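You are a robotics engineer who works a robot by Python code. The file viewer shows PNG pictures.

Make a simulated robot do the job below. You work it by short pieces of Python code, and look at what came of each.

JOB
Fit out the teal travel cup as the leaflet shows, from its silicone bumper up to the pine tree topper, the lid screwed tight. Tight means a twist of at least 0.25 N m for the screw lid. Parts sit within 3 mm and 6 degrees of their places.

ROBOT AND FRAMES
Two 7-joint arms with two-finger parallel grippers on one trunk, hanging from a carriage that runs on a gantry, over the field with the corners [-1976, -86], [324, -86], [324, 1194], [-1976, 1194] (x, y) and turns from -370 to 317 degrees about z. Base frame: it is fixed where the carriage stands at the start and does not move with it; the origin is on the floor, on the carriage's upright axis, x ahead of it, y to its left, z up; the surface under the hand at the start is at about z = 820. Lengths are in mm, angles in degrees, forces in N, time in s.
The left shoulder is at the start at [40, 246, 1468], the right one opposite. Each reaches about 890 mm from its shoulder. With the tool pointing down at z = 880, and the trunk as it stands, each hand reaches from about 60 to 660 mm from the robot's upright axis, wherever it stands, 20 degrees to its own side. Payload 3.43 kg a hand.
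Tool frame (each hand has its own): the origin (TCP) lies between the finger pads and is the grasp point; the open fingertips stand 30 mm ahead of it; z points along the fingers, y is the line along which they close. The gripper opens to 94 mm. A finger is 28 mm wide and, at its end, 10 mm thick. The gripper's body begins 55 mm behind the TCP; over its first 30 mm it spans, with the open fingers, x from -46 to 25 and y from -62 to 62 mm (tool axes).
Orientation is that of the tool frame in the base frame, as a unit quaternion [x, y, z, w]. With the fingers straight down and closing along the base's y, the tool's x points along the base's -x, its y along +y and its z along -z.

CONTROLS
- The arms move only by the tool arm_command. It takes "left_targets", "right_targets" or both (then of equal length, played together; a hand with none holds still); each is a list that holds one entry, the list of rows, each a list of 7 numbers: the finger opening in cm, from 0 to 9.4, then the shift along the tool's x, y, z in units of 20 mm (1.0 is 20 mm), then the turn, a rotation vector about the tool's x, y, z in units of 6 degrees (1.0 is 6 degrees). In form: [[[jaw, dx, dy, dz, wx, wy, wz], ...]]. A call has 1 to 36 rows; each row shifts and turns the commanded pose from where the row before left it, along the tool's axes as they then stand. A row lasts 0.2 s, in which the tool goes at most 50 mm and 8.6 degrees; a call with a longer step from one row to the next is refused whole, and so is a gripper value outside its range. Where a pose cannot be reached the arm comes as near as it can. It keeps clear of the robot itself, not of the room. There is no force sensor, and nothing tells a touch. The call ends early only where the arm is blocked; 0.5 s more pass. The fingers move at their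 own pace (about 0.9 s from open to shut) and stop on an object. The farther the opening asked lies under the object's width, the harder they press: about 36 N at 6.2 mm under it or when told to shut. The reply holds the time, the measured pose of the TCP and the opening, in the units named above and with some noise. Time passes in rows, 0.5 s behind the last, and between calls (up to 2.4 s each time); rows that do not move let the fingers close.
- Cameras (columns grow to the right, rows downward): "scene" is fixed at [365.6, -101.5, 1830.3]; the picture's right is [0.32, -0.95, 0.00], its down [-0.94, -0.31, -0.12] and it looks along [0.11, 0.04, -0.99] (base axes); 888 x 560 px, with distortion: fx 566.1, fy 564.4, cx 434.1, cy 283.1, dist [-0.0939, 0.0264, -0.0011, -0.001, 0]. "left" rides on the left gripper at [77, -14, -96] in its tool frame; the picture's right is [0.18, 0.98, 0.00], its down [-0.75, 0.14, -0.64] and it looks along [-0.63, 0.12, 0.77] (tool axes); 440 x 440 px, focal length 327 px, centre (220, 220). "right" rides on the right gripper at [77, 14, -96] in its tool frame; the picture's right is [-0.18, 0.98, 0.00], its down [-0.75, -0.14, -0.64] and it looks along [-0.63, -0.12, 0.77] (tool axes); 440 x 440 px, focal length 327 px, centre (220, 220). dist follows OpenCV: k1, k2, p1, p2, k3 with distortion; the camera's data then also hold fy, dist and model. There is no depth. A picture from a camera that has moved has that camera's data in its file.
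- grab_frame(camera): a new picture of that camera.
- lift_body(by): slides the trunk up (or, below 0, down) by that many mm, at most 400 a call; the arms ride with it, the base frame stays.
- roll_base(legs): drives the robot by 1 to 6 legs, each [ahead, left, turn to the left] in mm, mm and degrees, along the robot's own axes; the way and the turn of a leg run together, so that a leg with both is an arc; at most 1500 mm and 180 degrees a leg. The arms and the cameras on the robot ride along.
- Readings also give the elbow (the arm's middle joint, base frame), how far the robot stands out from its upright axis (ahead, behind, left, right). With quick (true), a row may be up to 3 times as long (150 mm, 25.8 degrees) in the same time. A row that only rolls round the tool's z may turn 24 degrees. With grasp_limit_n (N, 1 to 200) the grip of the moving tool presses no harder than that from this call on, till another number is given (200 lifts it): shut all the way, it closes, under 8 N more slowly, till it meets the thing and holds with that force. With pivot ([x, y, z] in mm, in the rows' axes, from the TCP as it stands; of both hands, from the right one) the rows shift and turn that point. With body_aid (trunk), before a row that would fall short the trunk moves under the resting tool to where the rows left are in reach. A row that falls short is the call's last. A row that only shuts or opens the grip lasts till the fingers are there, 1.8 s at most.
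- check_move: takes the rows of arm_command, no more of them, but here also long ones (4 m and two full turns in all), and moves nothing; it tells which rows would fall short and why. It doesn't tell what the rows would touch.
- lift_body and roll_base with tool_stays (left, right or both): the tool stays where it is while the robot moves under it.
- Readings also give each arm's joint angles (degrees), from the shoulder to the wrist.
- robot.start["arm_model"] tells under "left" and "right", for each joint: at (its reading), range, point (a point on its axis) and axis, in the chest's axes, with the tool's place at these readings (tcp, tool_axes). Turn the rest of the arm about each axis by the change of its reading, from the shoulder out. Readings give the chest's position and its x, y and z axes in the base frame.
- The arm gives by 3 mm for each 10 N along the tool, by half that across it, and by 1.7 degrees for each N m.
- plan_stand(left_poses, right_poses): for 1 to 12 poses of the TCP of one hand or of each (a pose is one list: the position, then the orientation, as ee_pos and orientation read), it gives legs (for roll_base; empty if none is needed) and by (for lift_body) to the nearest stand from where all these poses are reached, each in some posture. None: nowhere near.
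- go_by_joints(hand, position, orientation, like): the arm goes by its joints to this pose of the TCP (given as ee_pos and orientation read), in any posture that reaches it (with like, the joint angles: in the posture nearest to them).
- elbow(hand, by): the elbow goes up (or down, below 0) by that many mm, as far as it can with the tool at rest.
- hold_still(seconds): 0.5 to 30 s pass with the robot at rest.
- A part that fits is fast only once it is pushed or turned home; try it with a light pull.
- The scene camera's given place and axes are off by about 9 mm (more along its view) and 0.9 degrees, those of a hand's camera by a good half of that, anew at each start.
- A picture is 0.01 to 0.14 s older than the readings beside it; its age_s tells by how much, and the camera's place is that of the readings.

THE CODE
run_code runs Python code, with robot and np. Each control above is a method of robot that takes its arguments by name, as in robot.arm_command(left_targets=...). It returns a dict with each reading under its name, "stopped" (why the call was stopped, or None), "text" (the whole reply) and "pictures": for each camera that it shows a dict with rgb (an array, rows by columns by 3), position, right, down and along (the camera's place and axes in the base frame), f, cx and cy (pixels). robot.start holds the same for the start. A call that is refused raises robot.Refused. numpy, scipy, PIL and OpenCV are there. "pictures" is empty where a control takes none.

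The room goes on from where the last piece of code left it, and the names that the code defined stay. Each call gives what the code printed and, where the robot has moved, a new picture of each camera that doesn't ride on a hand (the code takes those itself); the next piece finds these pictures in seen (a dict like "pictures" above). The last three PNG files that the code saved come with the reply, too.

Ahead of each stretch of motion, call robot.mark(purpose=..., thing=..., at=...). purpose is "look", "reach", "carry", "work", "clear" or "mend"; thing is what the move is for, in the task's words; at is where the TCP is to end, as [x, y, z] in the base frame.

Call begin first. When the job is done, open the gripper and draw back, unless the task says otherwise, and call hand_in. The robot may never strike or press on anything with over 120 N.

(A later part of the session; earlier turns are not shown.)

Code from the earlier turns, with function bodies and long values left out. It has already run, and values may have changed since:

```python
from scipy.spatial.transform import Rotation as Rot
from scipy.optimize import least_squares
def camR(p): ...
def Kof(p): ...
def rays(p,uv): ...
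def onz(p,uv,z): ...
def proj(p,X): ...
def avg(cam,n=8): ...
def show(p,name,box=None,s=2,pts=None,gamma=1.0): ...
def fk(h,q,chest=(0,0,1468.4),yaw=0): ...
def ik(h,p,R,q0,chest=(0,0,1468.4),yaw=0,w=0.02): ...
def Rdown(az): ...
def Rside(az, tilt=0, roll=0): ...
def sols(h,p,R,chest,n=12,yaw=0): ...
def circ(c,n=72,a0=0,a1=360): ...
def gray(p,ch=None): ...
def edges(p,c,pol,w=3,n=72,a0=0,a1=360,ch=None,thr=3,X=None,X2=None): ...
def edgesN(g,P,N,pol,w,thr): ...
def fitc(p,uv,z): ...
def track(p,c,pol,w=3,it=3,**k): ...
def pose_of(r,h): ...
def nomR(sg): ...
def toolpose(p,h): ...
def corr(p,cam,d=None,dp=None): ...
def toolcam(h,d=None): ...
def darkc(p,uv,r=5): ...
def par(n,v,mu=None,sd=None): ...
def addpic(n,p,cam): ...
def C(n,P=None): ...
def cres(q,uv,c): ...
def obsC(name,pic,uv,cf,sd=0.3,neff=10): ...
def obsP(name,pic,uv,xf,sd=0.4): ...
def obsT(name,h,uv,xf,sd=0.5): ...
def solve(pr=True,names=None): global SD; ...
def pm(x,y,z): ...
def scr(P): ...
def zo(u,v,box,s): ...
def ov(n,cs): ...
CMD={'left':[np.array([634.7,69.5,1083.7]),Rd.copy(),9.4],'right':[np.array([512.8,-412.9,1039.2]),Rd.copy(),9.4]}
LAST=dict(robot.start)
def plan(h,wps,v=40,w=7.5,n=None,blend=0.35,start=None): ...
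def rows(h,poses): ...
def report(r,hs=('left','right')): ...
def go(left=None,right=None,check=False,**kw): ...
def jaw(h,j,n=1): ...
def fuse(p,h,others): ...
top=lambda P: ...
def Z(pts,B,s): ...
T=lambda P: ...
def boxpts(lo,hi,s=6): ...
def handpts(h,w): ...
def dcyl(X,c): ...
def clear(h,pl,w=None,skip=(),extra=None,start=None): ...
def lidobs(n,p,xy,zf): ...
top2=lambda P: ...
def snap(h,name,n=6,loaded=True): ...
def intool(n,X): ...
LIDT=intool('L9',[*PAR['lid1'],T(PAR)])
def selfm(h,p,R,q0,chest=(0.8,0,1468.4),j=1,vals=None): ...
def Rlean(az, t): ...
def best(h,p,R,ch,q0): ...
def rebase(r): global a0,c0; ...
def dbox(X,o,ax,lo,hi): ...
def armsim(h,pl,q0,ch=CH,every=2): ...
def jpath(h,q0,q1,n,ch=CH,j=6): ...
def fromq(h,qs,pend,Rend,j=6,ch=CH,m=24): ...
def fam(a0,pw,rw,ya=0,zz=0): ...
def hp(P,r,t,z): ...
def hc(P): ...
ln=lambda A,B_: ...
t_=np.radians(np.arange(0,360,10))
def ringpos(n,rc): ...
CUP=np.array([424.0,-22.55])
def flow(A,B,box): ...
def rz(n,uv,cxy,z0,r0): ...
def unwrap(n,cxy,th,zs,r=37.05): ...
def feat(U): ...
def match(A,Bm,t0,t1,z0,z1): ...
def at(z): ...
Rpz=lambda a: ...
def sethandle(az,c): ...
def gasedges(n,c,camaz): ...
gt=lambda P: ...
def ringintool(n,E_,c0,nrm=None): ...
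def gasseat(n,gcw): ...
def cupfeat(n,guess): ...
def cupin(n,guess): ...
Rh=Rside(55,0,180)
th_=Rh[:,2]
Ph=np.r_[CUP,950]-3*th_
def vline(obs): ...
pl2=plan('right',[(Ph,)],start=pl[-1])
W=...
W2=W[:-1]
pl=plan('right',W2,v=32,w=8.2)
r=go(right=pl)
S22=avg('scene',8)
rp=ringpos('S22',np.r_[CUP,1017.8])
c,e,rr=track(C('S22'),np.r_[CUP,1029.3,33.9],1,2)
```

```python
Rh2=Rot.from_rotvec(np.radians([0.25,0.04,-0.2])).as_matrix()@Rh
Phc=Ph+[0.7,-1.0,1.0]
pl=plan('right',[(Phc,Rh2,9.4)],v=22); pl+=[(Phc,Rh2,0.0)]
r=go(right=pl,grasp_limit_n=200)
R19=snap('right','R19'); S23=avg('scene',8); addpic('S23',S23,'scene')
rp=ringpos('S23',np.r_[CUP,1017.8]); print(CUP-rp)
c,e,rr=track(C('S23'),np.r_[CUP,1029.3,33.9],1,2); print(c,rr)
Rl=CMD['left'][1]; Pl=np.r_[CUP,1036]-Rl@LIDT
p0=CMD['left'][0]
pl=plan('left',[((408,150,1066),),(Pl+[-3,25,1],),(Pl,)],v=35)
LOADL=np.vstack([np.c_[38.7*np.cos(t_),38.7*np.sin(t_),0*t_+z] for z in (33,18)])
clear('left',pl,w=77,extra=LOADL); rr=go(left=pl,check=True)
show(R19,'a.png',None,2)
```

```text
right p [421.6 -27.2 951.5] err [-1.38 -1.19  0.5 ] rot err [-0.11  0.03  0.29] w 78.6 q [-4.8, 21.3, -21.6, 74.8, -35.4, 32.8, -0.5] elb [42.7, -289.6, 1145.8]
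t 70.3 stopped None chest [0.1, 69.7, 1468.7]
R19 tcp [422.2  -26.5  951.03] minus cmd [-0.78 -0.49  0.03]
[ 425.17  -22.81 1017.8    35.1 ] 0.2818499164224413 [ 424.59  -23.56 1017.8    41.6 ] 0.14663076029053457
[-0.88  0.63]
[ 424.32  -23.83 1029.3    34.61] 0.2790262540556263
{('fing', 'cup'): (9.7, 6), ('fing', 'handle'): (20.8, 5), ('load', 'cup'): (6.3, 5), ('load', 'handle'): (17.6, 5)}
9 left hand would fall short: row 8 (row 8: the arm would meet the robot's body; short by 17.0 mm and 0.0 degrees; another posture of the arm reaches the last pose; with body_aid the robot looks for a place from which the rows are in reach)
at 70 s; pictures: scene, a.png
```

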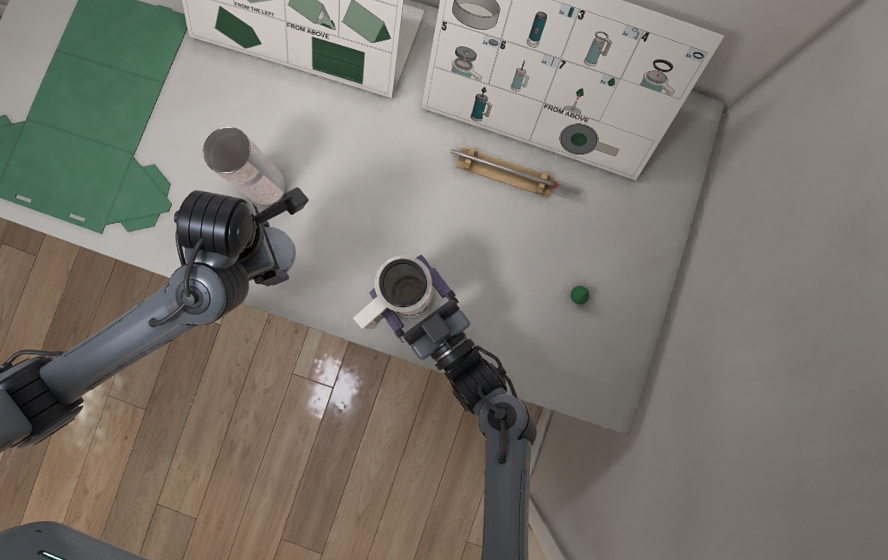

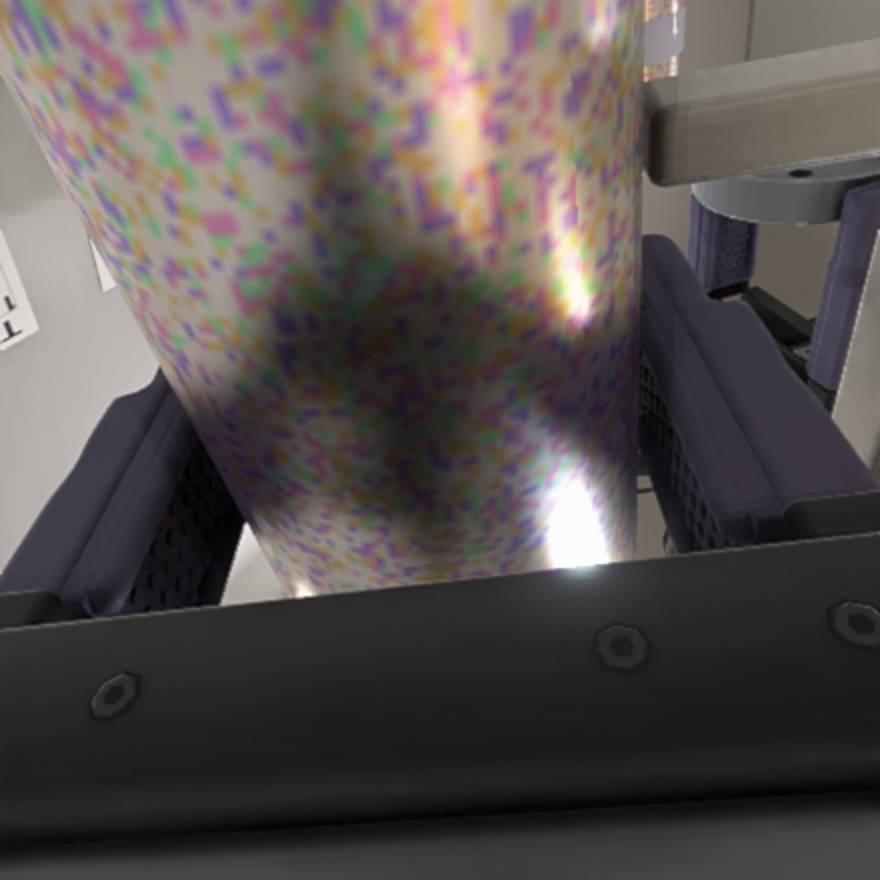

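```python
CUP=CUP+[0.85,-0.55]
def Rz(a): return Rot.from_euler('z',a,degrees=True).as_matrix()
def screwrows(P,R,a0,a1,z0,z1,step=22):
    n=int(np.ceil(abs(a1-a0)/step)); return [(np.r_[P[:2],z0+(z1-z0)*(i+1)/n],Rz(a0+(a1-a0)*(i+1)/n)@R,0.0) for i in range(n)]
for az in [311,300,290,320]:
  Rl=Rdown(az); Pl=np.r_[CUP,1035]-Rl@LIDT
  for nm,W in [('a',[((425,120,1050),),((428,60,1068),Rl),(Pl,)]),('b',[((440,130,1050),),((445,60,1068),Rl),(Pl,)]),('c',[((410,100,1045),),((415,55,1068),Rl),(Pl,)])]:
    pl=plan('left',W,v=30)
    t=robot.check_move(left_targets=[rows('left',pl+[(Pl-[0,0,14],Rl,0.0)]+screwrows(Pl,Rl,0,-396,Pl[2]-14,Pl[2]-14))])['text']; print(az,nm,len(pl),t[:170])
```

```text
311 a 10 left hand would fall short: row 11, 18, 19, 20, 21, 22, 23, 24, 25 (row 11: the arm would meet the robot's body; short by 6.0 mm and 0.0 degrees; another posture of the a
311 b 10 left hand would fall short: row 18, 19, 20, 21, 22, 23, 24, 25 (row 18: the arm would meet the robot's body; short by 0.0 mm and 25.0 degrees; another posture of the arm 
311 c 10 left hand would fall short: row 11, 17, 18, 19, 20, 21, 22, 23, 24, 25 (row 11: the arm would meet the robot's body; short by 14.0 mm and 0.0 degrees; another posture of 
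300 a 10 left hand would fall short: row 11, 17, 18, 19, 20, 21, 22, 23, 24, 25 (row 11: the arm would meet the robot's body; short by 6.0 mm and 0.0 degrees; another posture of t
300 b 10 left hand would fall short: row 17, 18, 19, 20, 21, 22, 23, 24, 25 (row 17: the arm would meet the robot's body; short by 0.0 mm and 13.0 degrees; another posture of the 
300 c 10 left hand would fall short: row 11, 17, 18, 19, 20, 21, 22, 23, 24, 25 (row 11: the arm would meet the robot's body; short by 6.0 mm and 0.0 degrees; another posture of t
290 a 10 left hand would fall short: row 11, 17, 18, 19, 20, 21, 22, 23, 24 (row 11: the arm would meet the robot's body; short by 6.0 mm and 0.0 degrees; another posture of the a
290 b 10 left hand would fall short: row 11, 17, 18, 19, 20, 21, 22, 23, 24 (row 11: the arm would meet the robot's body; short by 14.0 mm and 0.0 degrees; another posture of the 
290 c 11 left hand would fall short: row 12, 18, 19, 20, 21, 22, 23, 24, 25 (row 12: the arm would meet the robot's body; short by 7.0 mm and 0.0 degrees; another posture of the a
320 a 10 left hand would fall short: row 11, 18, 19, 20, 21, 22, 23, 24, 25, 26 (row 11: the arm would meet the robot's body; short by 5.0 mm and 0.0 degrees; another posture of t
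320 b 10 left hand would fall short: row 18, 19, 20, 21, 22, 23, 24, 25, 26 (row 18: the arm would meet the robot's body; short by 0.0 mm and 16.0 degrees; another posture of the 
320 c 10 left hand would fall short: row 11, 18, 19, 20, 21, 22, 23, 24, 25, 26 (row 11: the arm would meet the robot's body; short by 12.0 mm and 0.0 degrees; another posture of
at 70 s; pictures: scene
```

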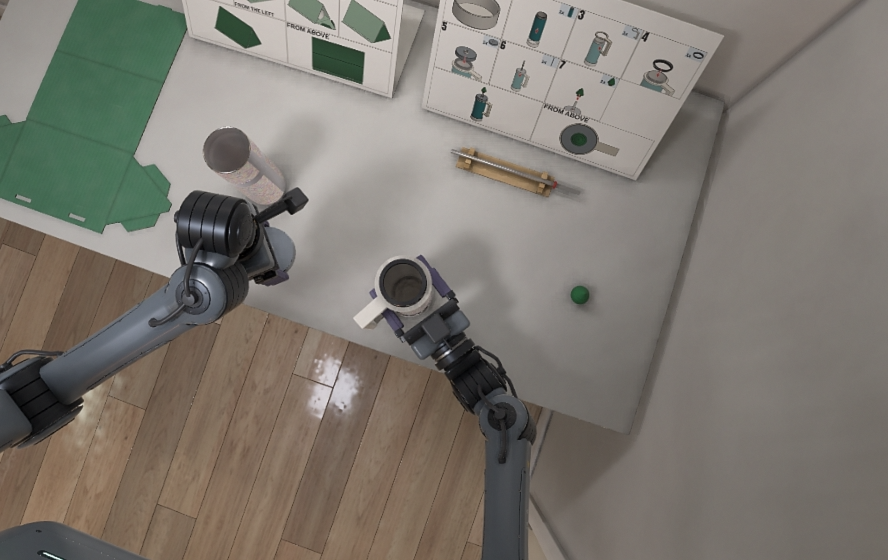

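```python
for ch in [(0,70),(-40,70),(-80,70),(-70,110),(-110,70),(-100,110)]:
    ch=(*ch,1468.4); print(ch)
    for z in (1068,1054):
        print('  lid',z,*best('left',np.r_[CUP,z],Rdown(140),ch,[14,-13,-45,91,3,-111,0]))
    print('  hold',*best('right',Ph,Rh,ch,LAST['right_joint angles']))
print(robot.plan_stand(left_poses=[[*CUP,1054,*Rot.from_matrix(Rdown(a)).as_quat()] for a in (311,220,140,60)],right_poses=[[*Ph,*Rot.from_matrix(Rh).as_quat()]])['text'])
```

```text
(0, 70, 1468.4)
  lid 1068 [  21.  -12.  -47.   85.   23. -110.  -14.] [ 179.  222. 1173.] 0.0
  lid 1054 [  21.  -12.  -47.   83.   24. -108.  -15.] [ 175.  221. 1171.] 0.0
  hold [  6.  35. -55.  77.   4.  38.  26.] [  86. -347. 1178.] 0.0
(-40, 70, 1468.4)
  lid 1068 [  26.  -15.  -43.   77.   25. -107.  -19.] [ 160.  206. 1189.] 0.0
  lid 1054 [  25.  -16.  -43.   75.   24. -105.  -19.] [ 156.  205. 1187.] 0.0
  hold [ 10.  31. -52.  71.  -1.  39.  26.] [  70. -330. 1173.] 0.0
(-80, 70, 1468.4)
  lid 1068 [  30.  -19.  -37.   68.   20. -103.  -19.] [ 140.  190. 1209.] 0.0
  lid 1054 [  29.  -19.  -35.   67.   15. -101.  -15.] [ 136.  189. 1206.] 0.0
  hold [ 15.  28. -53.  64.  -3.  41.  27.] [  61. -313. 1174.] 0.0
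(-70, 110, 1468.4)
  lid 1068 [  31.  -23.  -36.   63.   10. -101.   -8.] [ 149.  207. 1220.] 0.0
  lid 1054 [ 30. -23. -34.  62.   3. -99.  -3.] [ 147.  208. 1218.] 0.0
  hold [ 13.  31. -49.  65.  -6.  43.  26.] [  57. -293. 1179.] 0.0
(-110, 70, 1468.4)
  lid 1068 [  34.  -21.  -29.   61.    6. -100.  -10.] [ 127.  181. 1226.] 0.0
  lid 1054 [ 34. -21. -27.  59.  -4. -98.  -2.] [ 127.  182. 1225.] 0.0
  hold [ 20.  25. -54.  57.  -3.  43.  29.] [  57. -298. 1177.] 0.0
(-100, 110, 1468.4)
  lid 1068 [ 34. -23. -31.  59.  -4. -98.   2.] [ 134.  209. 1231.] 9.4
  lid 1054 [ 35. -23. -28.  55. -16. -95.  12.] [ 138.  210. 1234.] 8.1
  hold [ 18.  29. -50.  59.  -8.  45.  26.] [  52. -278. 1180.] 0.0
legs: []
by: -100.0
at 70 s; pictures: scene
```

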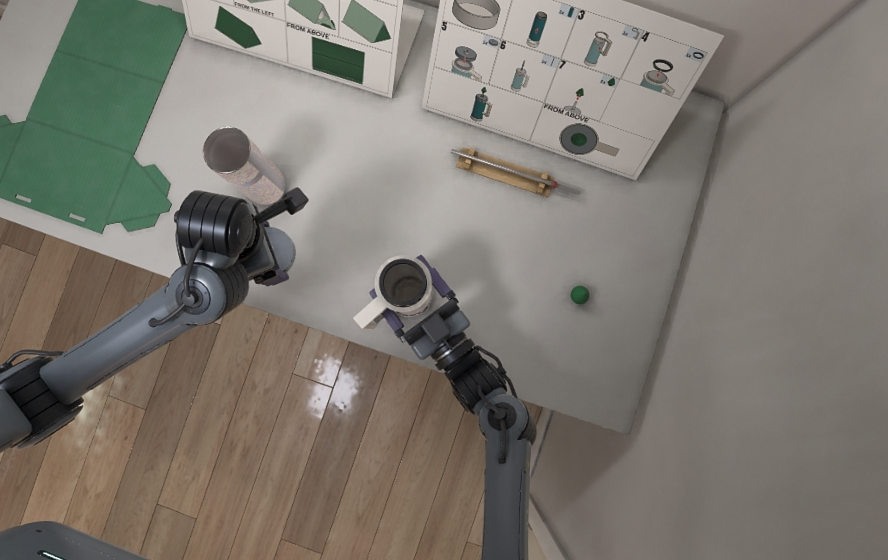

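```python
Rl=CMD['left'][1]; Pl=np.r_[CUP,1035]-Rl@LIDT
def chk(pl,pr=None):
    kw={'left_targets':[rows('left',pl)]}
    if pr is not None: kw['right_targets']=[rows('right',pr+[pr[-1]]*(len(pl)-len(pr)))]
    return robot.check_move(**kw)['text'][:230]
P2=np.array([505,95,1054.]); pl=plan('left',[(P2,)],v=30); print('away',len(pl),chk(pl+screwrows(P2,Rl,0,-396,1054,1054)))
P2=np.array([560,60,1054.]); pl=plan('left',[(P2,)],v=30); print('farther',len(pl),chk(pl+screwrows(P2,Rl,0,-396,1054,1054)))
pl=plan('left',[((440,130,1050),),((445,60,1068),Rl),(Pl,)],v=30); full=pl+[(Pl-[0,0,14],Rl,0.0)]+screwrows(Pl,Rl,0,-396,Pl[2]-14,Pl[2]-14)
print('right away',chk(full,[(CMD['right'][0]-45*th_,Rh2,9.4),(CMD['right'][0]-90*th_,Rh2,9.4)]))
print('right lower',chk(full,[(CMD['right'][0]-[0,0,18],Rh2,0)]))
```

```text
away 7 left hand would fall short: row 14, 15, 16, 17, 18, 19, 20, 21, 22 (row 14: the arm would meet the robot's body; short by 0.0 mm and 11.0 degrees; another posture of the arm reaches the last pose; with body_aid the robot looks for
farther 9 every row is in reach
right away left hand would fall short: row 18, 19, 20, 21, 22, 23, 24, 25 (row 18: the arm would meet the robot's body; short by 0.0 mm and 25.0 degrees; another posture of the arm reaches the last pose; with body_aid the robot looks for a p
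right lower left hand would fall short: row 18, 19, 20, 21, 22, 23, 24, 25 (row 18: the arm would meet the robot's body; short by 0.0 mm and 25.0 degrees; another posture of the arm reaches the last pose; with body_aid the robot looks for a p
at 70 s; pictures: scene
```

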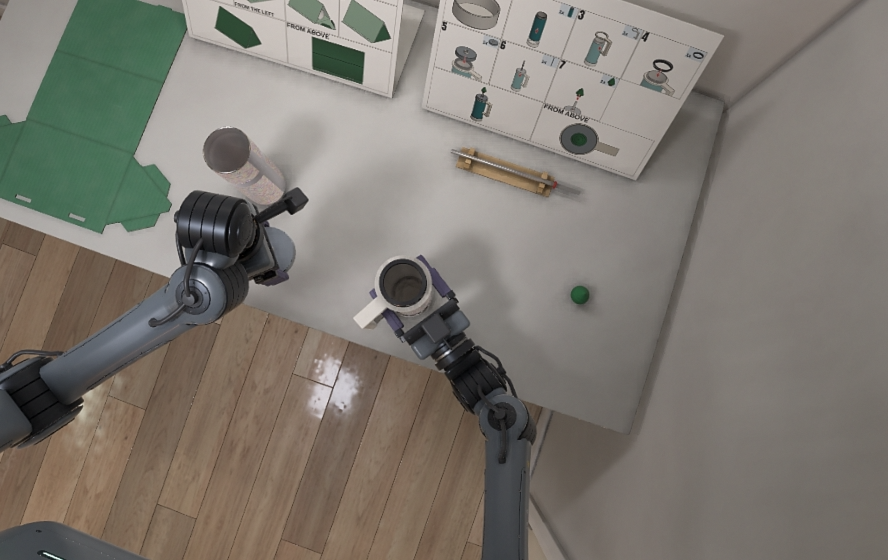

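```python
robot.mark(purpose='carry',thing='screw lid',at=[425,-23,1054])
r=robot.roll_base(legs=[[-85,0,0]],tool_stays='both'); report(r); print(r['robot x, y, heading'],r['stands out']); CH=(-85,70,1468.4)
R20=snap('right','R20'); L11=snap('left','L11'); S24=avg('scene',8); addpic('S24',S24,'scene')
rp=ringpos('S24',np.r_[CUP,1017.8]); print(CUP-rp)
c,e,rr=track(C('S24'),np.r_[CUP,1029.3,33.9],1,2); print(c,rr); print(flow(R19,R20,(80,20,280,160)))
show(S24,'a.png',(335,235,475,375),7,[e],gamma=.8)
```

```text
left p [ 406.6  189.8 1010.1] err [0.5 0.3 0.1] rot err [ 0.26  0.01 -0.08] w 76.9 q [18.5, 2.4, -31.4, 86.5, 45.3, -106.0, 116.2] elb [87.3, 312.1, 1156.9]
right p [422.1 -27.4 951.5] err [-0.88 -1.39  0.5 ] rot err [-0.07 -0.04  0.47] w 78.6 q [10.6, 18.5, -25.8, 58.6, -37.1, 36.0, 0.7] elb [41.0, -270.6, 1154.6]
t 72.7 stopped None chest [-84.4, 71.0, 1467.5]
[-78.7, 71.2, 0.1] [578.0, 94.0, 316.0, 415.0]
R20 tcp [422.01 -27.06 950.96] minus cmd [-0.97 -1.05 -0.04]
L11 tcp [ 405.65  189.52 1009.63] minus cmd [-0.45  0.02 -0.37]
[ 425.73  -22.94 1017.8    35.14] 0.2807005688284505 [ 425.18  -23.6  1017.8    41.55] 0.14289554787183079
[-0.6   0.17]
[ 424.88  -23.96 1029.3    34.64] 0.2818012286834808
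((0.009025697857865111, 0.8280947910379837), 1.0046226421991984)
at 73 s; pictures: scene, a.png
```

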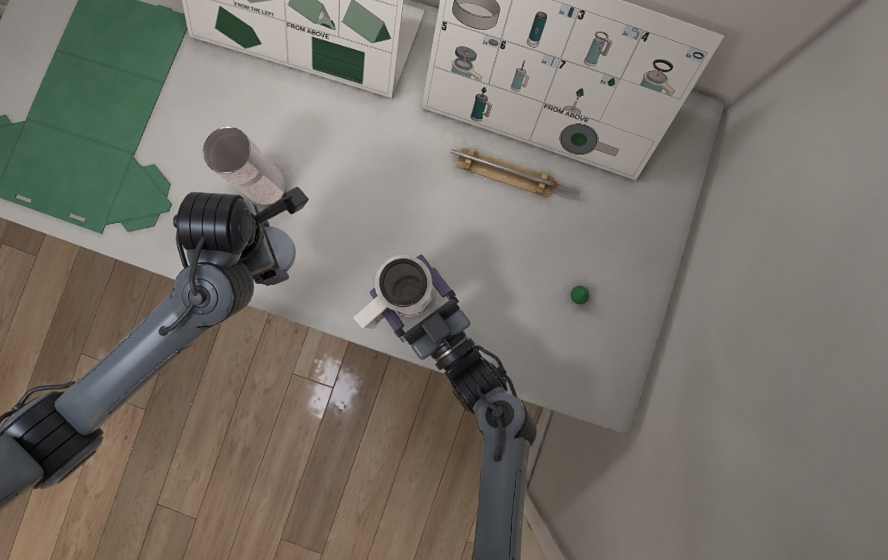

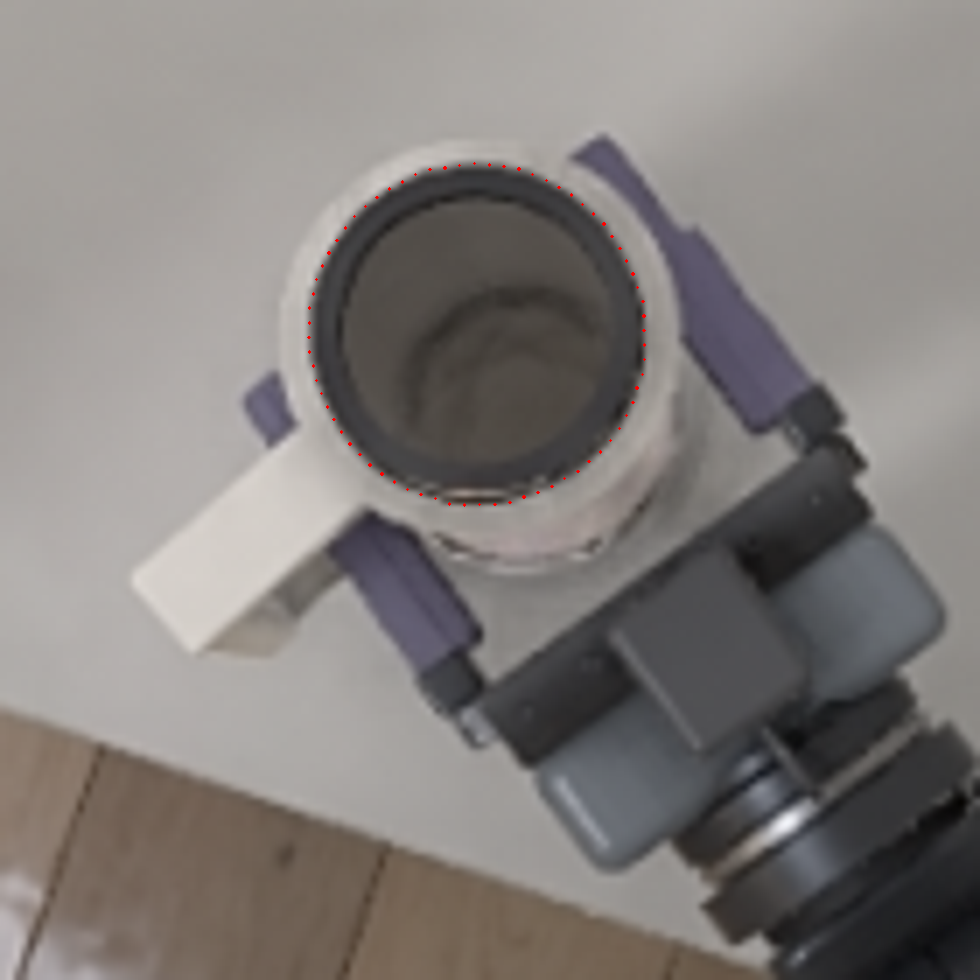

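```python
CUP=CUP+[0.58,-0.12]; print(CUP)
for az in (311,335,355):
    Rl=Rdown(az); Pl=np.r_[CUP,1036]-Rl@LIDT
    pl=plan('left',[((412,130,1058),Rdown(311+(az-311)*.4)),((421,55,1069),Rdown(311+(az-311)*.8)),(Pl,Rl)],v=32)
    full=pl+[(Pl-[0,0,14],Rl,0.0)]+screwrows(Pl,Rl,0,-506,Pl[2]-14,Pl[2]-14); print(az,len(pl),len(full),chk(full[:36]))
clear('left',pl,w=77,extra=LOADL)
```

```text
[425.43 -23.22]
311 9 33 left hand would fall short: row 8, 9, 10, 11, 12, 13, 14, 15, 16, 17, 18, 19, 20, 21, 22, 23, 24, 25, 26, 27, 28, 29, 30, 31, 32, 33 (row 8: the arm would meet the robot's body; short by 20.0 mm and 0.0 degrees; another posture of
335 9 33 left hand would fall short: row 8, 9, 10, 11, 12, 13, 14, 15, 16, 17, 18, 19, 20, 21, 22, 23, 24, 25, 26, 27, 28, 29, 30, 31, 32, 33 (row 8: the arm would meet the robot's body; short by 18.0 mm and 1.0 degrees; another posture of
355 9 33 left hand would fall short: row 8, 9, 10, 11, 12, 13, 14, 15, 16, 17, 18, 19, 20, 21, 22, 23, 24, 25, 26, 27, 28, 29, 30, 31, 32, 33 (row 8: the arm would meet the robot's body; short by 18.0 mm and 2.0 degrees; another posture of
{('fing', 'cup'): (8.1, 5), ('fing', 'handle'): (18.7, 5), ('load', 'cup'): (6.0, 5), ('load', 'handle'): (16.6, 5)}
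at 73 s; pictures: scene
```

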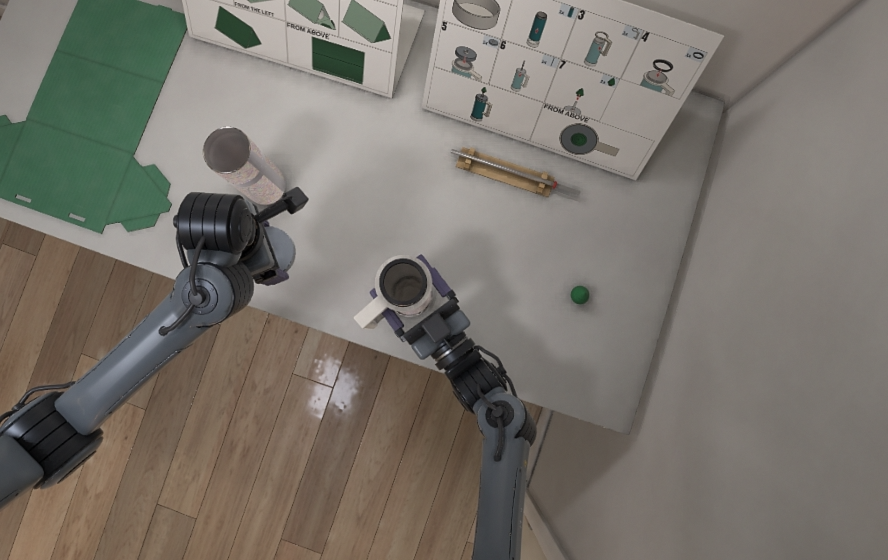

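```python
Rl=Rdown(311); Pl=np.r_[CUP,1036]-Rl@LIDT
selfm('left',Pl,Rl,[30,-19,-37,68,20,-103,150],CH,j=2,vals=range(-20,-91,-10))
for y_ in (30,15,5,-5,-15,-23):
    pl=plan('left',[((412,130,1058),),((423,55,1069),),((425,y_,1069),)],v=32); print(y_,chk(pl)[:140])
for nm,W in [('out',[((480,140,1058),),((490,50,1069),),((470,-10,1069),),(Pl,)]),('in',[((380,120,1058),),((380,40,1069),),((400,-10,1069),),(Pl,)]),('high',[((412,140,1085),),((421,55,1095),),(Pl,)])]:
    pl=plan('left',W,v=32); print(nm,len(pl),chk(pl)[:160])
```

```text
[  31.  -22.  -20.   64.  -34. -103.  193.] elb [ 139.  178. 1218.] j5 [ 389.   45. 1241.] 0.0
[  30.  -20.  -30.   68.   -2. -103.  168.] elb [ 133.  187. 1209.] j5 [ 364.   23. 1242.] 0.0
[  33.  -19.  -40.   64.   36. -103.  139.] elb [ 145.  185. 1218.] j5 [ 349.  -12. 1241.] 0.0
[  40.  -23.  -49.   51.   76. -106.  106.] elb [ 167.  163. 1250.] j5 [ 350.  -54. 1239.] 8.0
[  43.  -21.  -57.   51.   84. -114.  103.] elb [ 178.  173. 1255.] j5 [ 346.  -56. 1233.] 20.2
[  43.  -18.  -63.   54.   84. -115.  107.] elb [ 179.  183. 1250.] j5 [ 332.  -57. 1227.] 35.4
[  43.  -17.  -68.   57.   84. -115.  111.] elb [ 180.  191. 1246.] j5 [ 317.  -57. 1220.] 54.0
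[  44.  -15.  -74.   60.   84. -115.  115.] elb [ 183.  200. 1244.] j5 [ 302.  -57. 1213.] 73.5
30 every row is in reach
15 every row is in reach
5 every row is in reach
-5 left hand would fall short: row 8, 9 (row 8: the arm would meet the robot's body; short by 4.0 mm and 0.0 degrees; another posture of the ar
-15 left hand would fall short: row 8, 9 (row 8: the arm would meet the robot's body; short by 14.0 mm and 0.0 degrees; another posture of the a
-23 left hand would fall short: row 8, 9 (row 8: the arm would meet the robot's body; short by 20.0 mm and 0.0 degrees; another posture of the a
out 11 left hand would fall short: row 8, 9 (row 8: the arm would meet the robot's body; short by 26.0 mm and 0.0 degrees; another posture of the arm reaches the last 
in 10 left hand would fall short: row 9, 10 (row 9: the arm would meet the robot's body; short by 22.0 mm and 0.0 degrees; another posture of the arm reaches the last
high 10 left hand would fall short: row 9, 10 (row 9: the arm would meet the robot's body; short by 20.0 mm and 0.0 degrees; another posture of the arm reaches the last
at 73 s; pictures: scene
```

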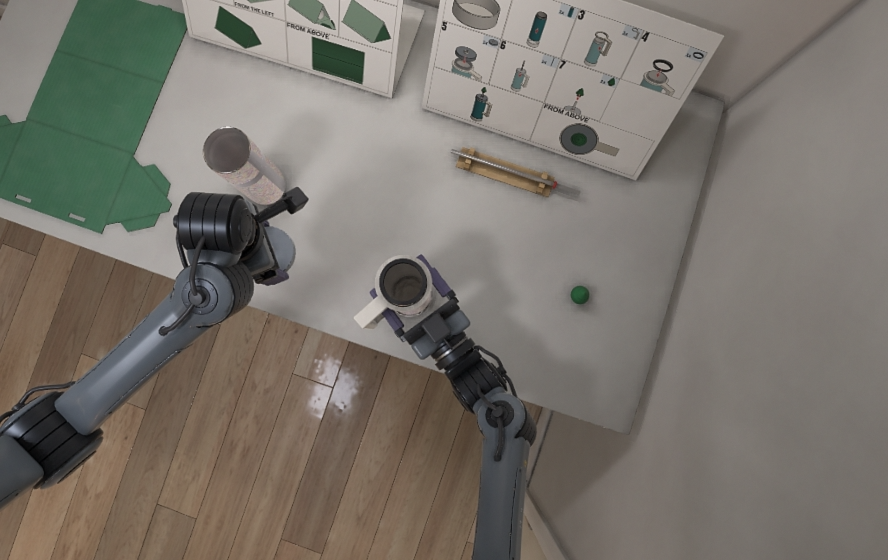

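```python
cc=np.array([-84.4,71.0])
for st in [(-85,20),(-105,10),(-125,5),(-110,-10),(-130,-15)]:
    P2=np.r_[CUP-np.array(st)+cc,1069]
    for az in (311,345):
        Rl=Rdown(az); pl=plan('left',[(np.r_[P2[0]-10,150,1058],),(P2,Rl)],v=32); full=pl+[(P2-[0,0,14],Rl,0.0)]+screwrows(P2,Rl,0,-528,1055,1053)
        print(st,az,len(pl),len(full),chk(full[:36])[:175])
    print('   hold',*best('right',Ph,Rh,(*st,1468.4),LAST['right_joint angles']))
```

```text
(-85, 20) 311 8 33 left hand would fall short: row 16, 17, 18, 19, 20, 21, 22, 23, 24, 32, 33 (row 16: the arm would meet the robot's body; short by 0.0 mm and 16.0 degrees; another posture of t
(-85, 20) 345 9 34 left hand would fall short: row 18, 19, 20, 21, 22, 23, 24, 25, 26 (row 18: the arm would meet the robot's body; short by 0.0 mm and 5.0 degrees; another posture of the arm re
   hold [ 18.  24. -58.  62.   1.  37.  28.] [  70. -337. 1168.] 0.0
(-105, 10) 311 8 33 left hand would fall short: row 16, 17, 18, 19, 20, 21, 22, 23, 24, 33 (row 16: the arm would meet the robot's body; short by 0.0 mm and 10.0 degrees; another posture of the a
(-105, 10) 345 9 34 left hand would fall short: row 19, 20, 21, 22, 23, 24, 25, 26 (row 19: the arm would meet the robot's body; short by 0.0 mm and 21.0 degrees; another posture of the arm reach
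   hold [ 21.  21. -60.  57.   3.  38.  30.] [  68. -332. 1170.] 0.0
(-125, 5) 311 8 33 left hand would fall short: row 17, 18, 19, 20, 21, 22, 23, 24, 25 (row 17: the arm would meet the robot's body; short by 0.0 mm and 13.0 degrees; another posture of the arm r
(-125, 5) 345 9 34 left hand would fall short: row 20, 21, 22, 23, 24, 25, 26, 27 (row 20: the arm would meet the robot's body; short by 0.0 mm and 21.0 degrees; another posture of the arm reach
   hold [ 25.  18. -61.  52.   3.  40.  32.] [  66. -321. 1174.] 0.0
(-110, -10) 311 7 32 left hand would fall short: row 16, 17, 18, 19, 20, 21, 22, 23, 32 (row 16: the arm would meet the robot's body; short by 0.0 mm and 25.0 degrees; another posture of the arm r
(-110, -10) 345 9 34 left hand would fall short: row 19, 20, 21, 22, 23, 24, 25, 26, 27 (row 19: the arm would meet the robot's body; short by 0.0 mm and 12.0 degrees; another posture of the arm r
   hold [ 23.  18. -62.  55.   5.  37.  32.] [  72. -337. 1170.] 0.0
(-130, -15) 311 7 32 left hand would fall short: row 27, 28, 29, 30, 31, 32 (row 27: joint 5, 7 at its end (1 is at the shoulder); short by 0.0 mm and 13.0 degrees; another posture of the arm reac
(-130, -15) 345 9 34 left hand would fall short: row 31, 32, 33, 34 (row 31: joint 5, 7 at its end (1 is at the shoulder); short by 1.0 mm and 24.0 degrees; another posture of the arm reaches the 
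   hold [ 26.  16. -63.  49.   5.  39.  33.] [  69. -326. 1175.] 0.0
at 73 s; pictures: scene
```

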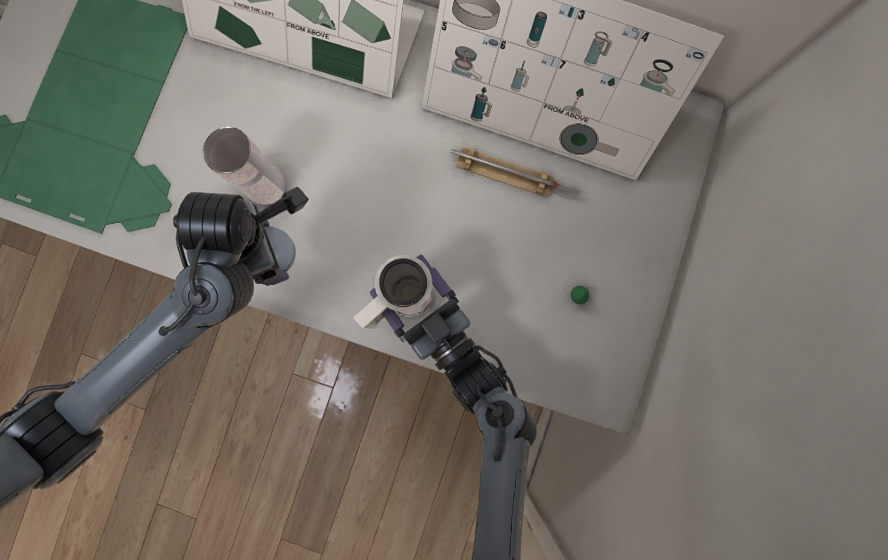

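```python
for st in [(-140,-5),(-140,-20),(-130,-30),(-150,-15),(-145,-35),(-120,-40)]:
    P2=np.r_[CUP-np.array(st)+cc,1069]
    for az in (345,):
        Rl=Rdown(az); pl=plan('left',[(np.r_[P2[0]-10,150,1058],),(P2,Rl)],v=32); full=pl+[(P2-[0,0,12],Rl,0.0)]+screwrows(P2,Rl,0,-528,1057,1053)
        print(st,az,len(pl),len(full),chk(full[:36])[:175])
    print('   hold',*best('right',Ph,Rh,(*st,1468.4),LAST['right_joint angles']))
```

```text
(-140, -5) 345 9 34 left hand would fall short: row 34 (row 34: joint 3, 7 at its end (1 is at the shoulder); short by 2.0 mm and 14.0 degrees; another posture of the arm reaches the last pose; w
   hold [ 27.  15. -63.  47.   4.  41.  34.] [  65. -314. 1178.] 0.0
(-140, -20) 345 9 34 left hand would fall short: row 31, 32, 33, 34 (row 31: joint 5, 7 at its end (1 is at the shoulder); short by 0.0 mm and 21.0 degrees; another posture of the arm reaches the 
   hold [ 28.  14. -64.  46.   5.  40.  34.] [  68. -319. 1177.] 0.0
(-130, -30) 345 9 34 left hand would fall short: row 30, 31, 32, 33, 34 (row 30: joint 5, 7 at its end (1 is at the shoulder); short by 2.0 mm and 6.0 degrees; another posture of the arm reaches t
   hold [ 26.  14. -64.  48.   6.  39.  34.] [  72. -331. 1174.] 0.0
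(-150, -15) 345 10 35 left hand would fall short: row 35 (row 35: joint 3, 7 at its end (1 is at the shoulder); short by 2.0 mm and 16.0 degrees; another posture of the arm reaches the last pose; w
   hold [ 29.  13. -63.  43.   5.  42.  34.] [  65. -309. 1181.] 0.0
(-145, -35) 345 9 34 left hand would fall short: row 31, 32, 33, 34 (row 31: joint 5, 7 at its end (1 is at the shoulder); short by 1.0 mm and 22.0 degrees; another posture of the arm reaches the 
   hold [ 29.  11. -64.  43.   6.  40.  34.] [  69. -319. 1179.] 0.0
(-120, -40) 345 9 34 left hand would fall short: row 19, 20, 21, 22, 23, 24, 25, 26, 27 (row 19: the arm would meet the robot's body; short by 0.0 mm and 5.0 degrees; another posture of the arm re
   hold [ 25.  14. -65.  51.   7.  37.  33.] [  76. -341. 1171.] 0.0
at 73 s; pictures: scene
```

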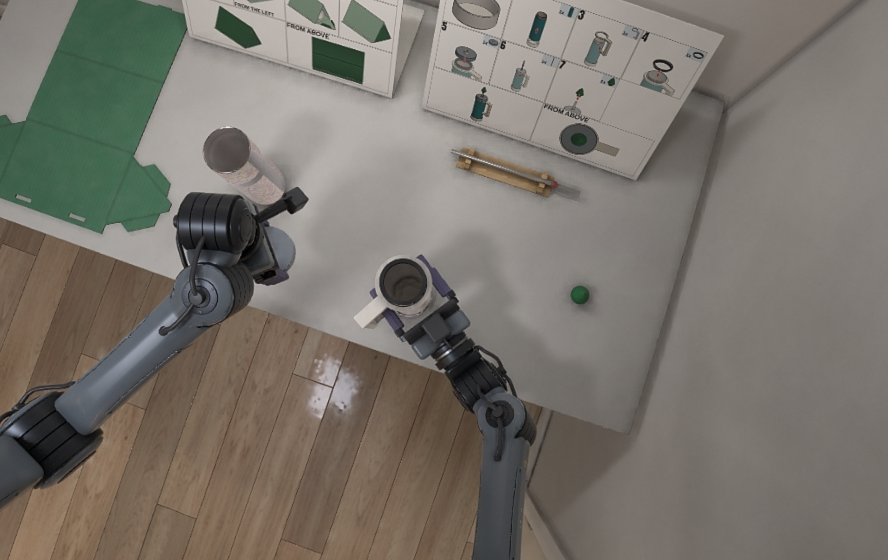

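```python
r=robot.roll_base(legs=[[-59,-89,0]],tool_stays='both'); report(r); print(r['robot x, y, heading'],r['stands out']); CH=(-143,-18,1468.4)
R21=snap('right','R21'); L12=snap('left','L12'); S25=avg('scene',8); addpic('S25',S25,'scene')
rp=ringpos('S25',np.r_[CUP,1017.8]); print(CUP-rp)
c,e,rr=track(C('S25'),np.r_[CUP,1029.3,33.9],1,2); print(c,rr); print(flow(R20,R21,(80,20,280,160)))
CUP=CUP+(c[:2]-[424.88,-23.96]); print(CUP)
Rl=Rdown(345); Pl=np.r_[CUP,1036]-Rl@LIDT
pl=plan('left',[((412,130,1058),Rdown(325)),((421,55,1069),Rdown(338)),(Pl,Rl)],v=32)
full=pl+[(Pl-[0,0,12],Rl,0.0)]+screwrows(Pl,Rl,0,-506,Pl[2]-12,Pl[2]-15); print(len(pl),len(full),chk(full[:36])); clear('left',pl,w=77,extra=LOADL)
```

```text
left p [ 407.9  190.2 1008.9] err [ 1.8  0.7 -1.1] rot err [ 0.15  0.06 -0.04] w 76.9 q [24.0, 1.6, -16.3, 76.3, 40.7, -101.9, 105.1] elb [65.0, 229.4, 1170.7]
right p [424.  -25.3 951.2] err [1.02 0.71 0.2 ] rot err [-0.11  0.22  0.36] w 78.6 q [23.9, 7.0, -32.6, 40.2, -32.6, 36.8, -0.4] elb [60.0, -291.8, 1171.5]
t 75.5 stopped None chest [-142.4, -16.7, 1467.5]
[-141.0, -19.7, -0.2] [637.0, 94.0, 310.0, 347.0]
R21 tcp [424.27 -26.08 951.54] minus cmd [ 1.29 -0.07  0.54]
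L12 tcp [ 408.74  189.64 1008.87] minus cmd [ 2.64  0.14 -1.13]
[ 428.02  -21.61 1017.8    35.19] 0.27687073893702063 [ 427.17  -22.45 1017.8    41.74] 0.13373747998757324
[-2.17 -1.19]
[ 427.14  -22.64 1029.3    34.69] 0.27449461257126373
((-0.22097229179779276, 1.3782008088913784), 1.0256189489364624)
[427.69 -21.9 ]
9 33 left hand would fall short: row 31, 32 (row 31: joint 5, 7 at its end (1 is at the shoulder); short by 1.0 mm and 15.0 degrees; another posture of the arm reaches the last pose; with body_aid the robot looks for a place from which
{('fing', 'cup'): (8.1, 5), ('fing', 'handle'): (18.6, 5), ('load', 'cup'): (6.0, 5), ('load', 'handle'): (16.6, 5)}
at 76 s; pictures: scene
```

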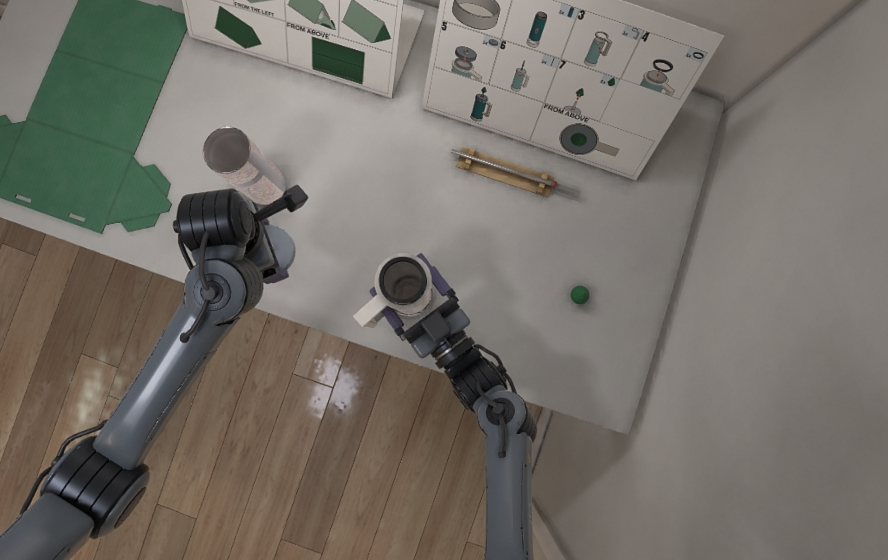

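```python
CMD['left'][0]=CMD['left'][0]+[2.0,0.3,-1.0]; CMD['right'][0]=CMD['right'][0]+[1.1,0.2,0.4]
Pl=np.r_[CUP,1038]-Rl@LIDT
pl=plan('left',[((412,130,1060),Rdown(325)),((422,55,1072),Rdown(338)),(Pl,Rl)],v=32)
robot.mark(purpose='carry',thing='screw lid',at=(Pl-[0,0,14]).round(1).tolist())
r=go(left=pl)
L13=snap('left','L13'); lb=L13['tcp']+L13['Rt']@LIDT; print('lid bottom',lb)
show(L13,'a.png',(90,20,340,270),5,ov('L13',[[*lb,38.6],[*lb[:2],lb[2]+21.1,8.9],[*CUP,1017.8,41.5],[*CUP,1017.8,34.75]]),gamma=.8)
```

```text
left p [ 427.3  -21.  1072.7] err [0.44 0.97 1.79] rot err [ 0.36  0.07 -0.06] w 76.9 q [40.1, -15.4, -34.6, 56.1, 56.2, -103.5, 145.4] elb [126.2, 120.7, 1237.0]
t 77.8 stopped None chest [-142.4, -16.7, 1467.5]
L13 tcp [ 427.96  -20.71 1071.67] minus cmd [1.1  1.26 0.76]
lid bottom [ 428.75  -20.44 1038.76]
at 78 s; pictures: scene, a.png
```

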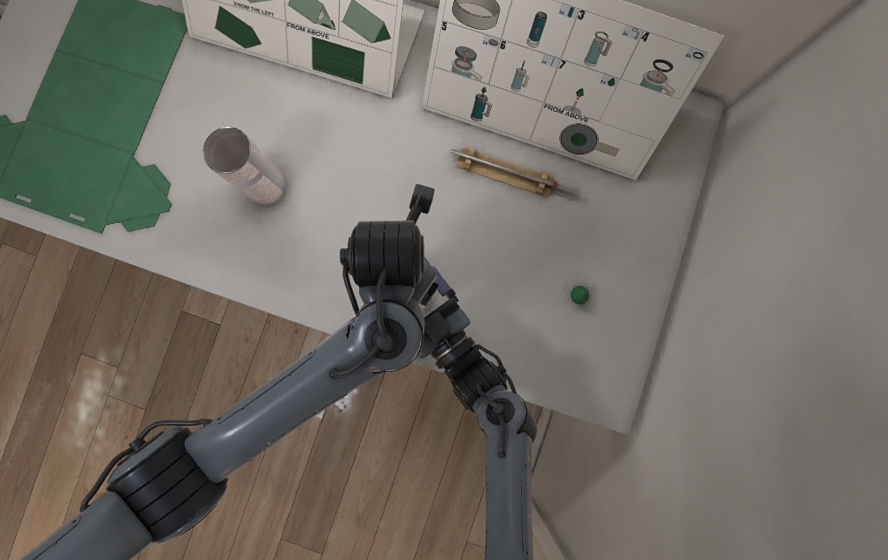

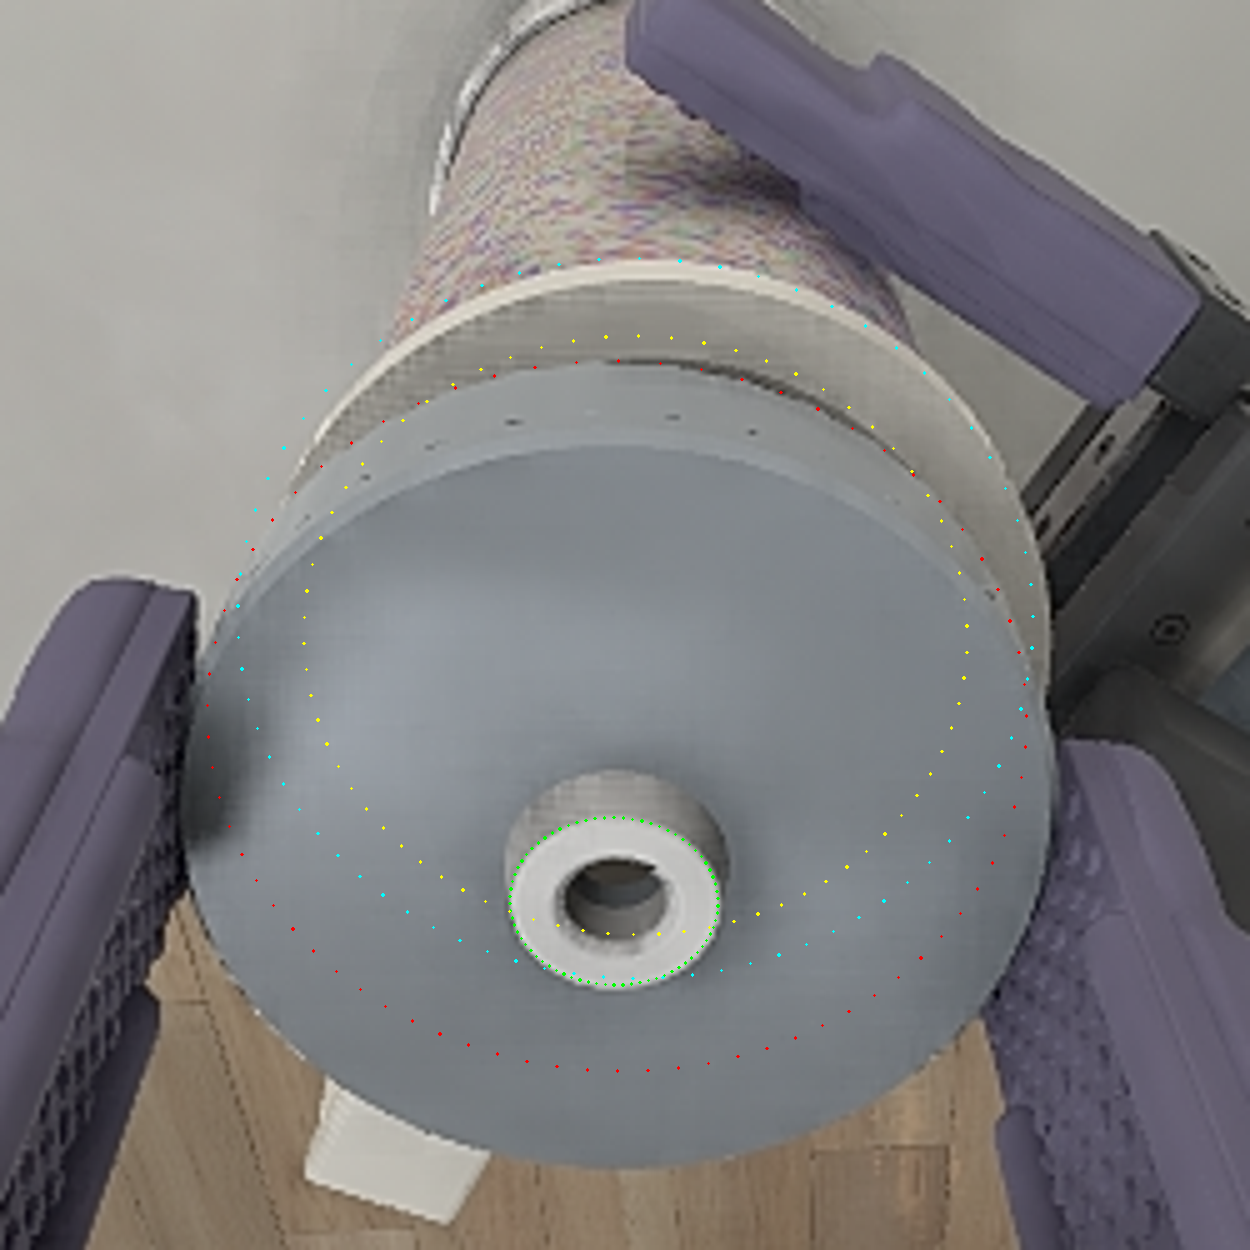

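```python
q=C('L13'); B=(90,20)
u_low=Z([(330,412),(400,343),(500,287),(640,260),(760,275),(860,320),(930,375)],B,5)
u_top=Z([(345,410),(420,350),(520,300),(640,281),(760,294),(860,338)],B,5)
u_side=Z([(990,447),(1030,530),(1050,620),(1046,690),(290,485),(255,540)],B,5)
u_in=Z([(620,358),(700,362),(780,382),(860,424),(905,462)],B,5)
x=np.r_[CUP,1017.8]
for it in range(3):
    s=least_squares(lambda x:np.r_[cres(q,u_low,[x[0],x[1],x[2]-5.3,41.5]),cres(q,u_top,[*x,41.5]),cres(q,u_side,[*x,41.5]),cres(q,u_in,[*x,34.75])],x,loss='soft_l1',f_scale=.3); x=s.x; print(x,np.abs(s.fun).mean())
    u_low=edges(q,[x[0],x[1],x[2]-5.3,41.5],-1,1.5,n=30,a0=-55,a1=25); u_top=edges(q,[*x,41.5],1,1.5,n=30,a0=-50,a1=20)
    u_side=np.vstack([edges(q,[*x,41.5],-1,1.5,n=14,a0=-108,a1=-78)])
ringw=x
for z in (1016.8,1017.8,1018.8):
    s=least_squares(lambda x:np.r_[cres(q,u_low,[x[0],x[1],z-5.3,41.5]),cres(q,u_top,[*x,z,41.5]),cres(q,u_side,[*x,z,41.5]),cres(q,u_in,[*x,z,34.75])],CUP,loss='soft_l1',f_scale=.3); print(z,s.x,np.abs(s.fun).mean())
cg,eg,r_=track(q,np.r_[lb[:2],lb[2]+21.1,8.92],-1,2,n=40); cl,el,r_=track(q,np.r_[lb[:2],lb[2]+14.56,38.6],-1,2,n=30,a0=95,a1=235,ch=(-3,0,3)); print(cg,cl,lb)
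show(L13,'a.png',(120,50,320,170),7,[u_low,u_top,u_side,u_in]+ov('L13',[[*ringw,41.5]]),gamma=.8)
print(flow(R19,R21,(80,20,280,160)))
```

```text
[ 426.44  -23.29 1020.3 ] 0.36184137268504113
[ 426.62  -23.38 1020.56] 0.1983142984743235
[ 426.62  -23.38 1020.54] 0.19488524519514389
1016.8 [425.53 -23.72] 0.38281575919279176
1017.8 [425.81 -23.66] 0.3145610827505886
1018.8 [426.1  -23.57] 0.2501342390042686
[ 428.53  -20.55 1059.86    9.03] [ 428.2   -20.39 1053.32   38.48] [ 428.75  -20.44 1038.76]
((-0.19308026615858864, 2.1589033419394923), 1.0053685906198289)
at 78 s; pictures: a.png
```

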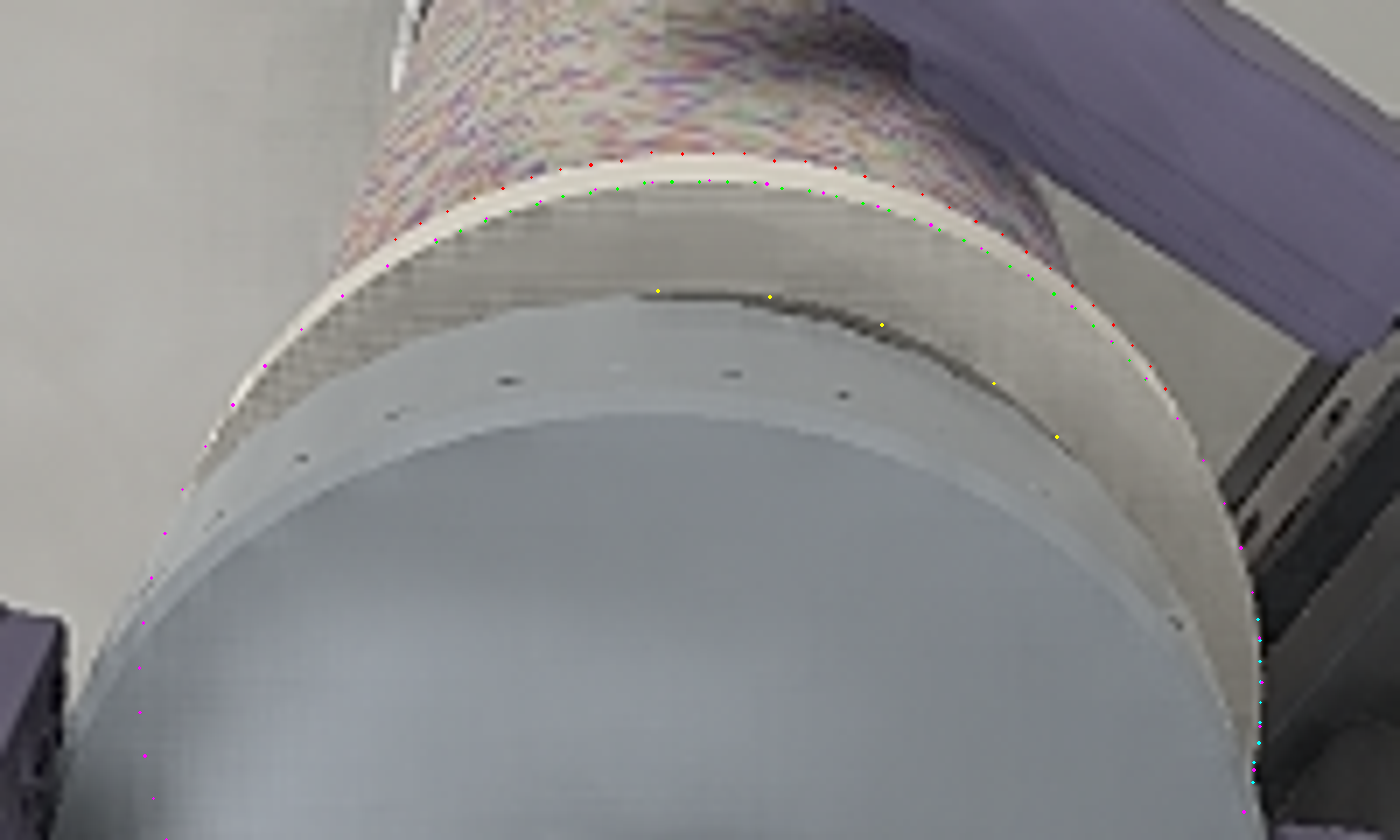

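```python
pL=CMD['left'][0]+[-1.6,-2.9,-4]
Rl2=Rot.from_rotvec(np.radians([-0.36,-0.07,0])).as_matrix()@Rl
pL=pL-(Rl2-Rl)@LIDT
r=go(left=[(pL+[0.6,1,2.5],Rl2,0.0),(pL,Rl2,0.0)])
L14=snap('left','L14'); lb=L14['tcp']+L14['Rt']@LIDT; print('lid bottom',lb)
def ringL(n,x,camaz=345):
    q=C(n); a=camaz-345
    for it in range(4):
        w=4 if it==0 else 1.5
        u_top=edges(q,[*x,41.5],1,w,n=30,a0=-50+a,a1=20+a)
        if it==0:
            s=least_squares(lambda y:np.r_[cres(q,u_top,[y[0],y[1],x[2],41.5]),(y-x[:2])*.1],x[:2]); x=np.r_[s.x,x[2]]; continue
        u_low=edges(q,[x[0],x[1],x[2]-5.3,41.5],-1,w,n=30,a0=-55+a,a1=25+a); u_side=edges(q,[*x,41.5],-1,w,n=14,a0=-100+a,a1=-78+a)
        f=lambda x:np.r_[cres(q,u_low,[x[0],x[1],x[2]-5.3,41.5]),cres(q,u_top,[*x,41.5]),cres(q,u_side,[*x,41.5])]
        s=least_squares(f,x,loss='soft_l1',f_scale=.3); x=s.x
    print(x,np.abs(s.fun).mean(),least_squares(lambda y:f([*y,1019.3]),x[:2],loss='soft_l1',f_scale=.3).x); return x,[u_low,u_top,u_side]
x,pts=ringL('L14',ringw); print('ring - lid',x-lb)
show(L14,'a.png',(100,50,320,190),6,pts,gamma=.8)
```

```text
left p [ 424.2  -22.9 1066. ] err [-1.02  1.76 -0.91] rot err [ 0.12 -0.01  0.05] w 76.9 q [39.3, -15.9, -33.8, 56.1, 56.3, -102.3, 145.1] elb [121.7, 116.6, 1235.6]
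t 78.6 stopped None chest [-142.4, -16.8, 1467.5]
L14 tcp [ 424.83  -23.41 1065.33] minus cmd [-0.39  1.25 -1.58]
lid bottom [ 425.67  -23.43 1032.42]
[ 425.67  -23.41 1019.74] 0.2515646515069078 [425.55 -23.45]
ring - lid [  0.     0.03 -12.68]
at 79 s; pictures: scene, a.png
```

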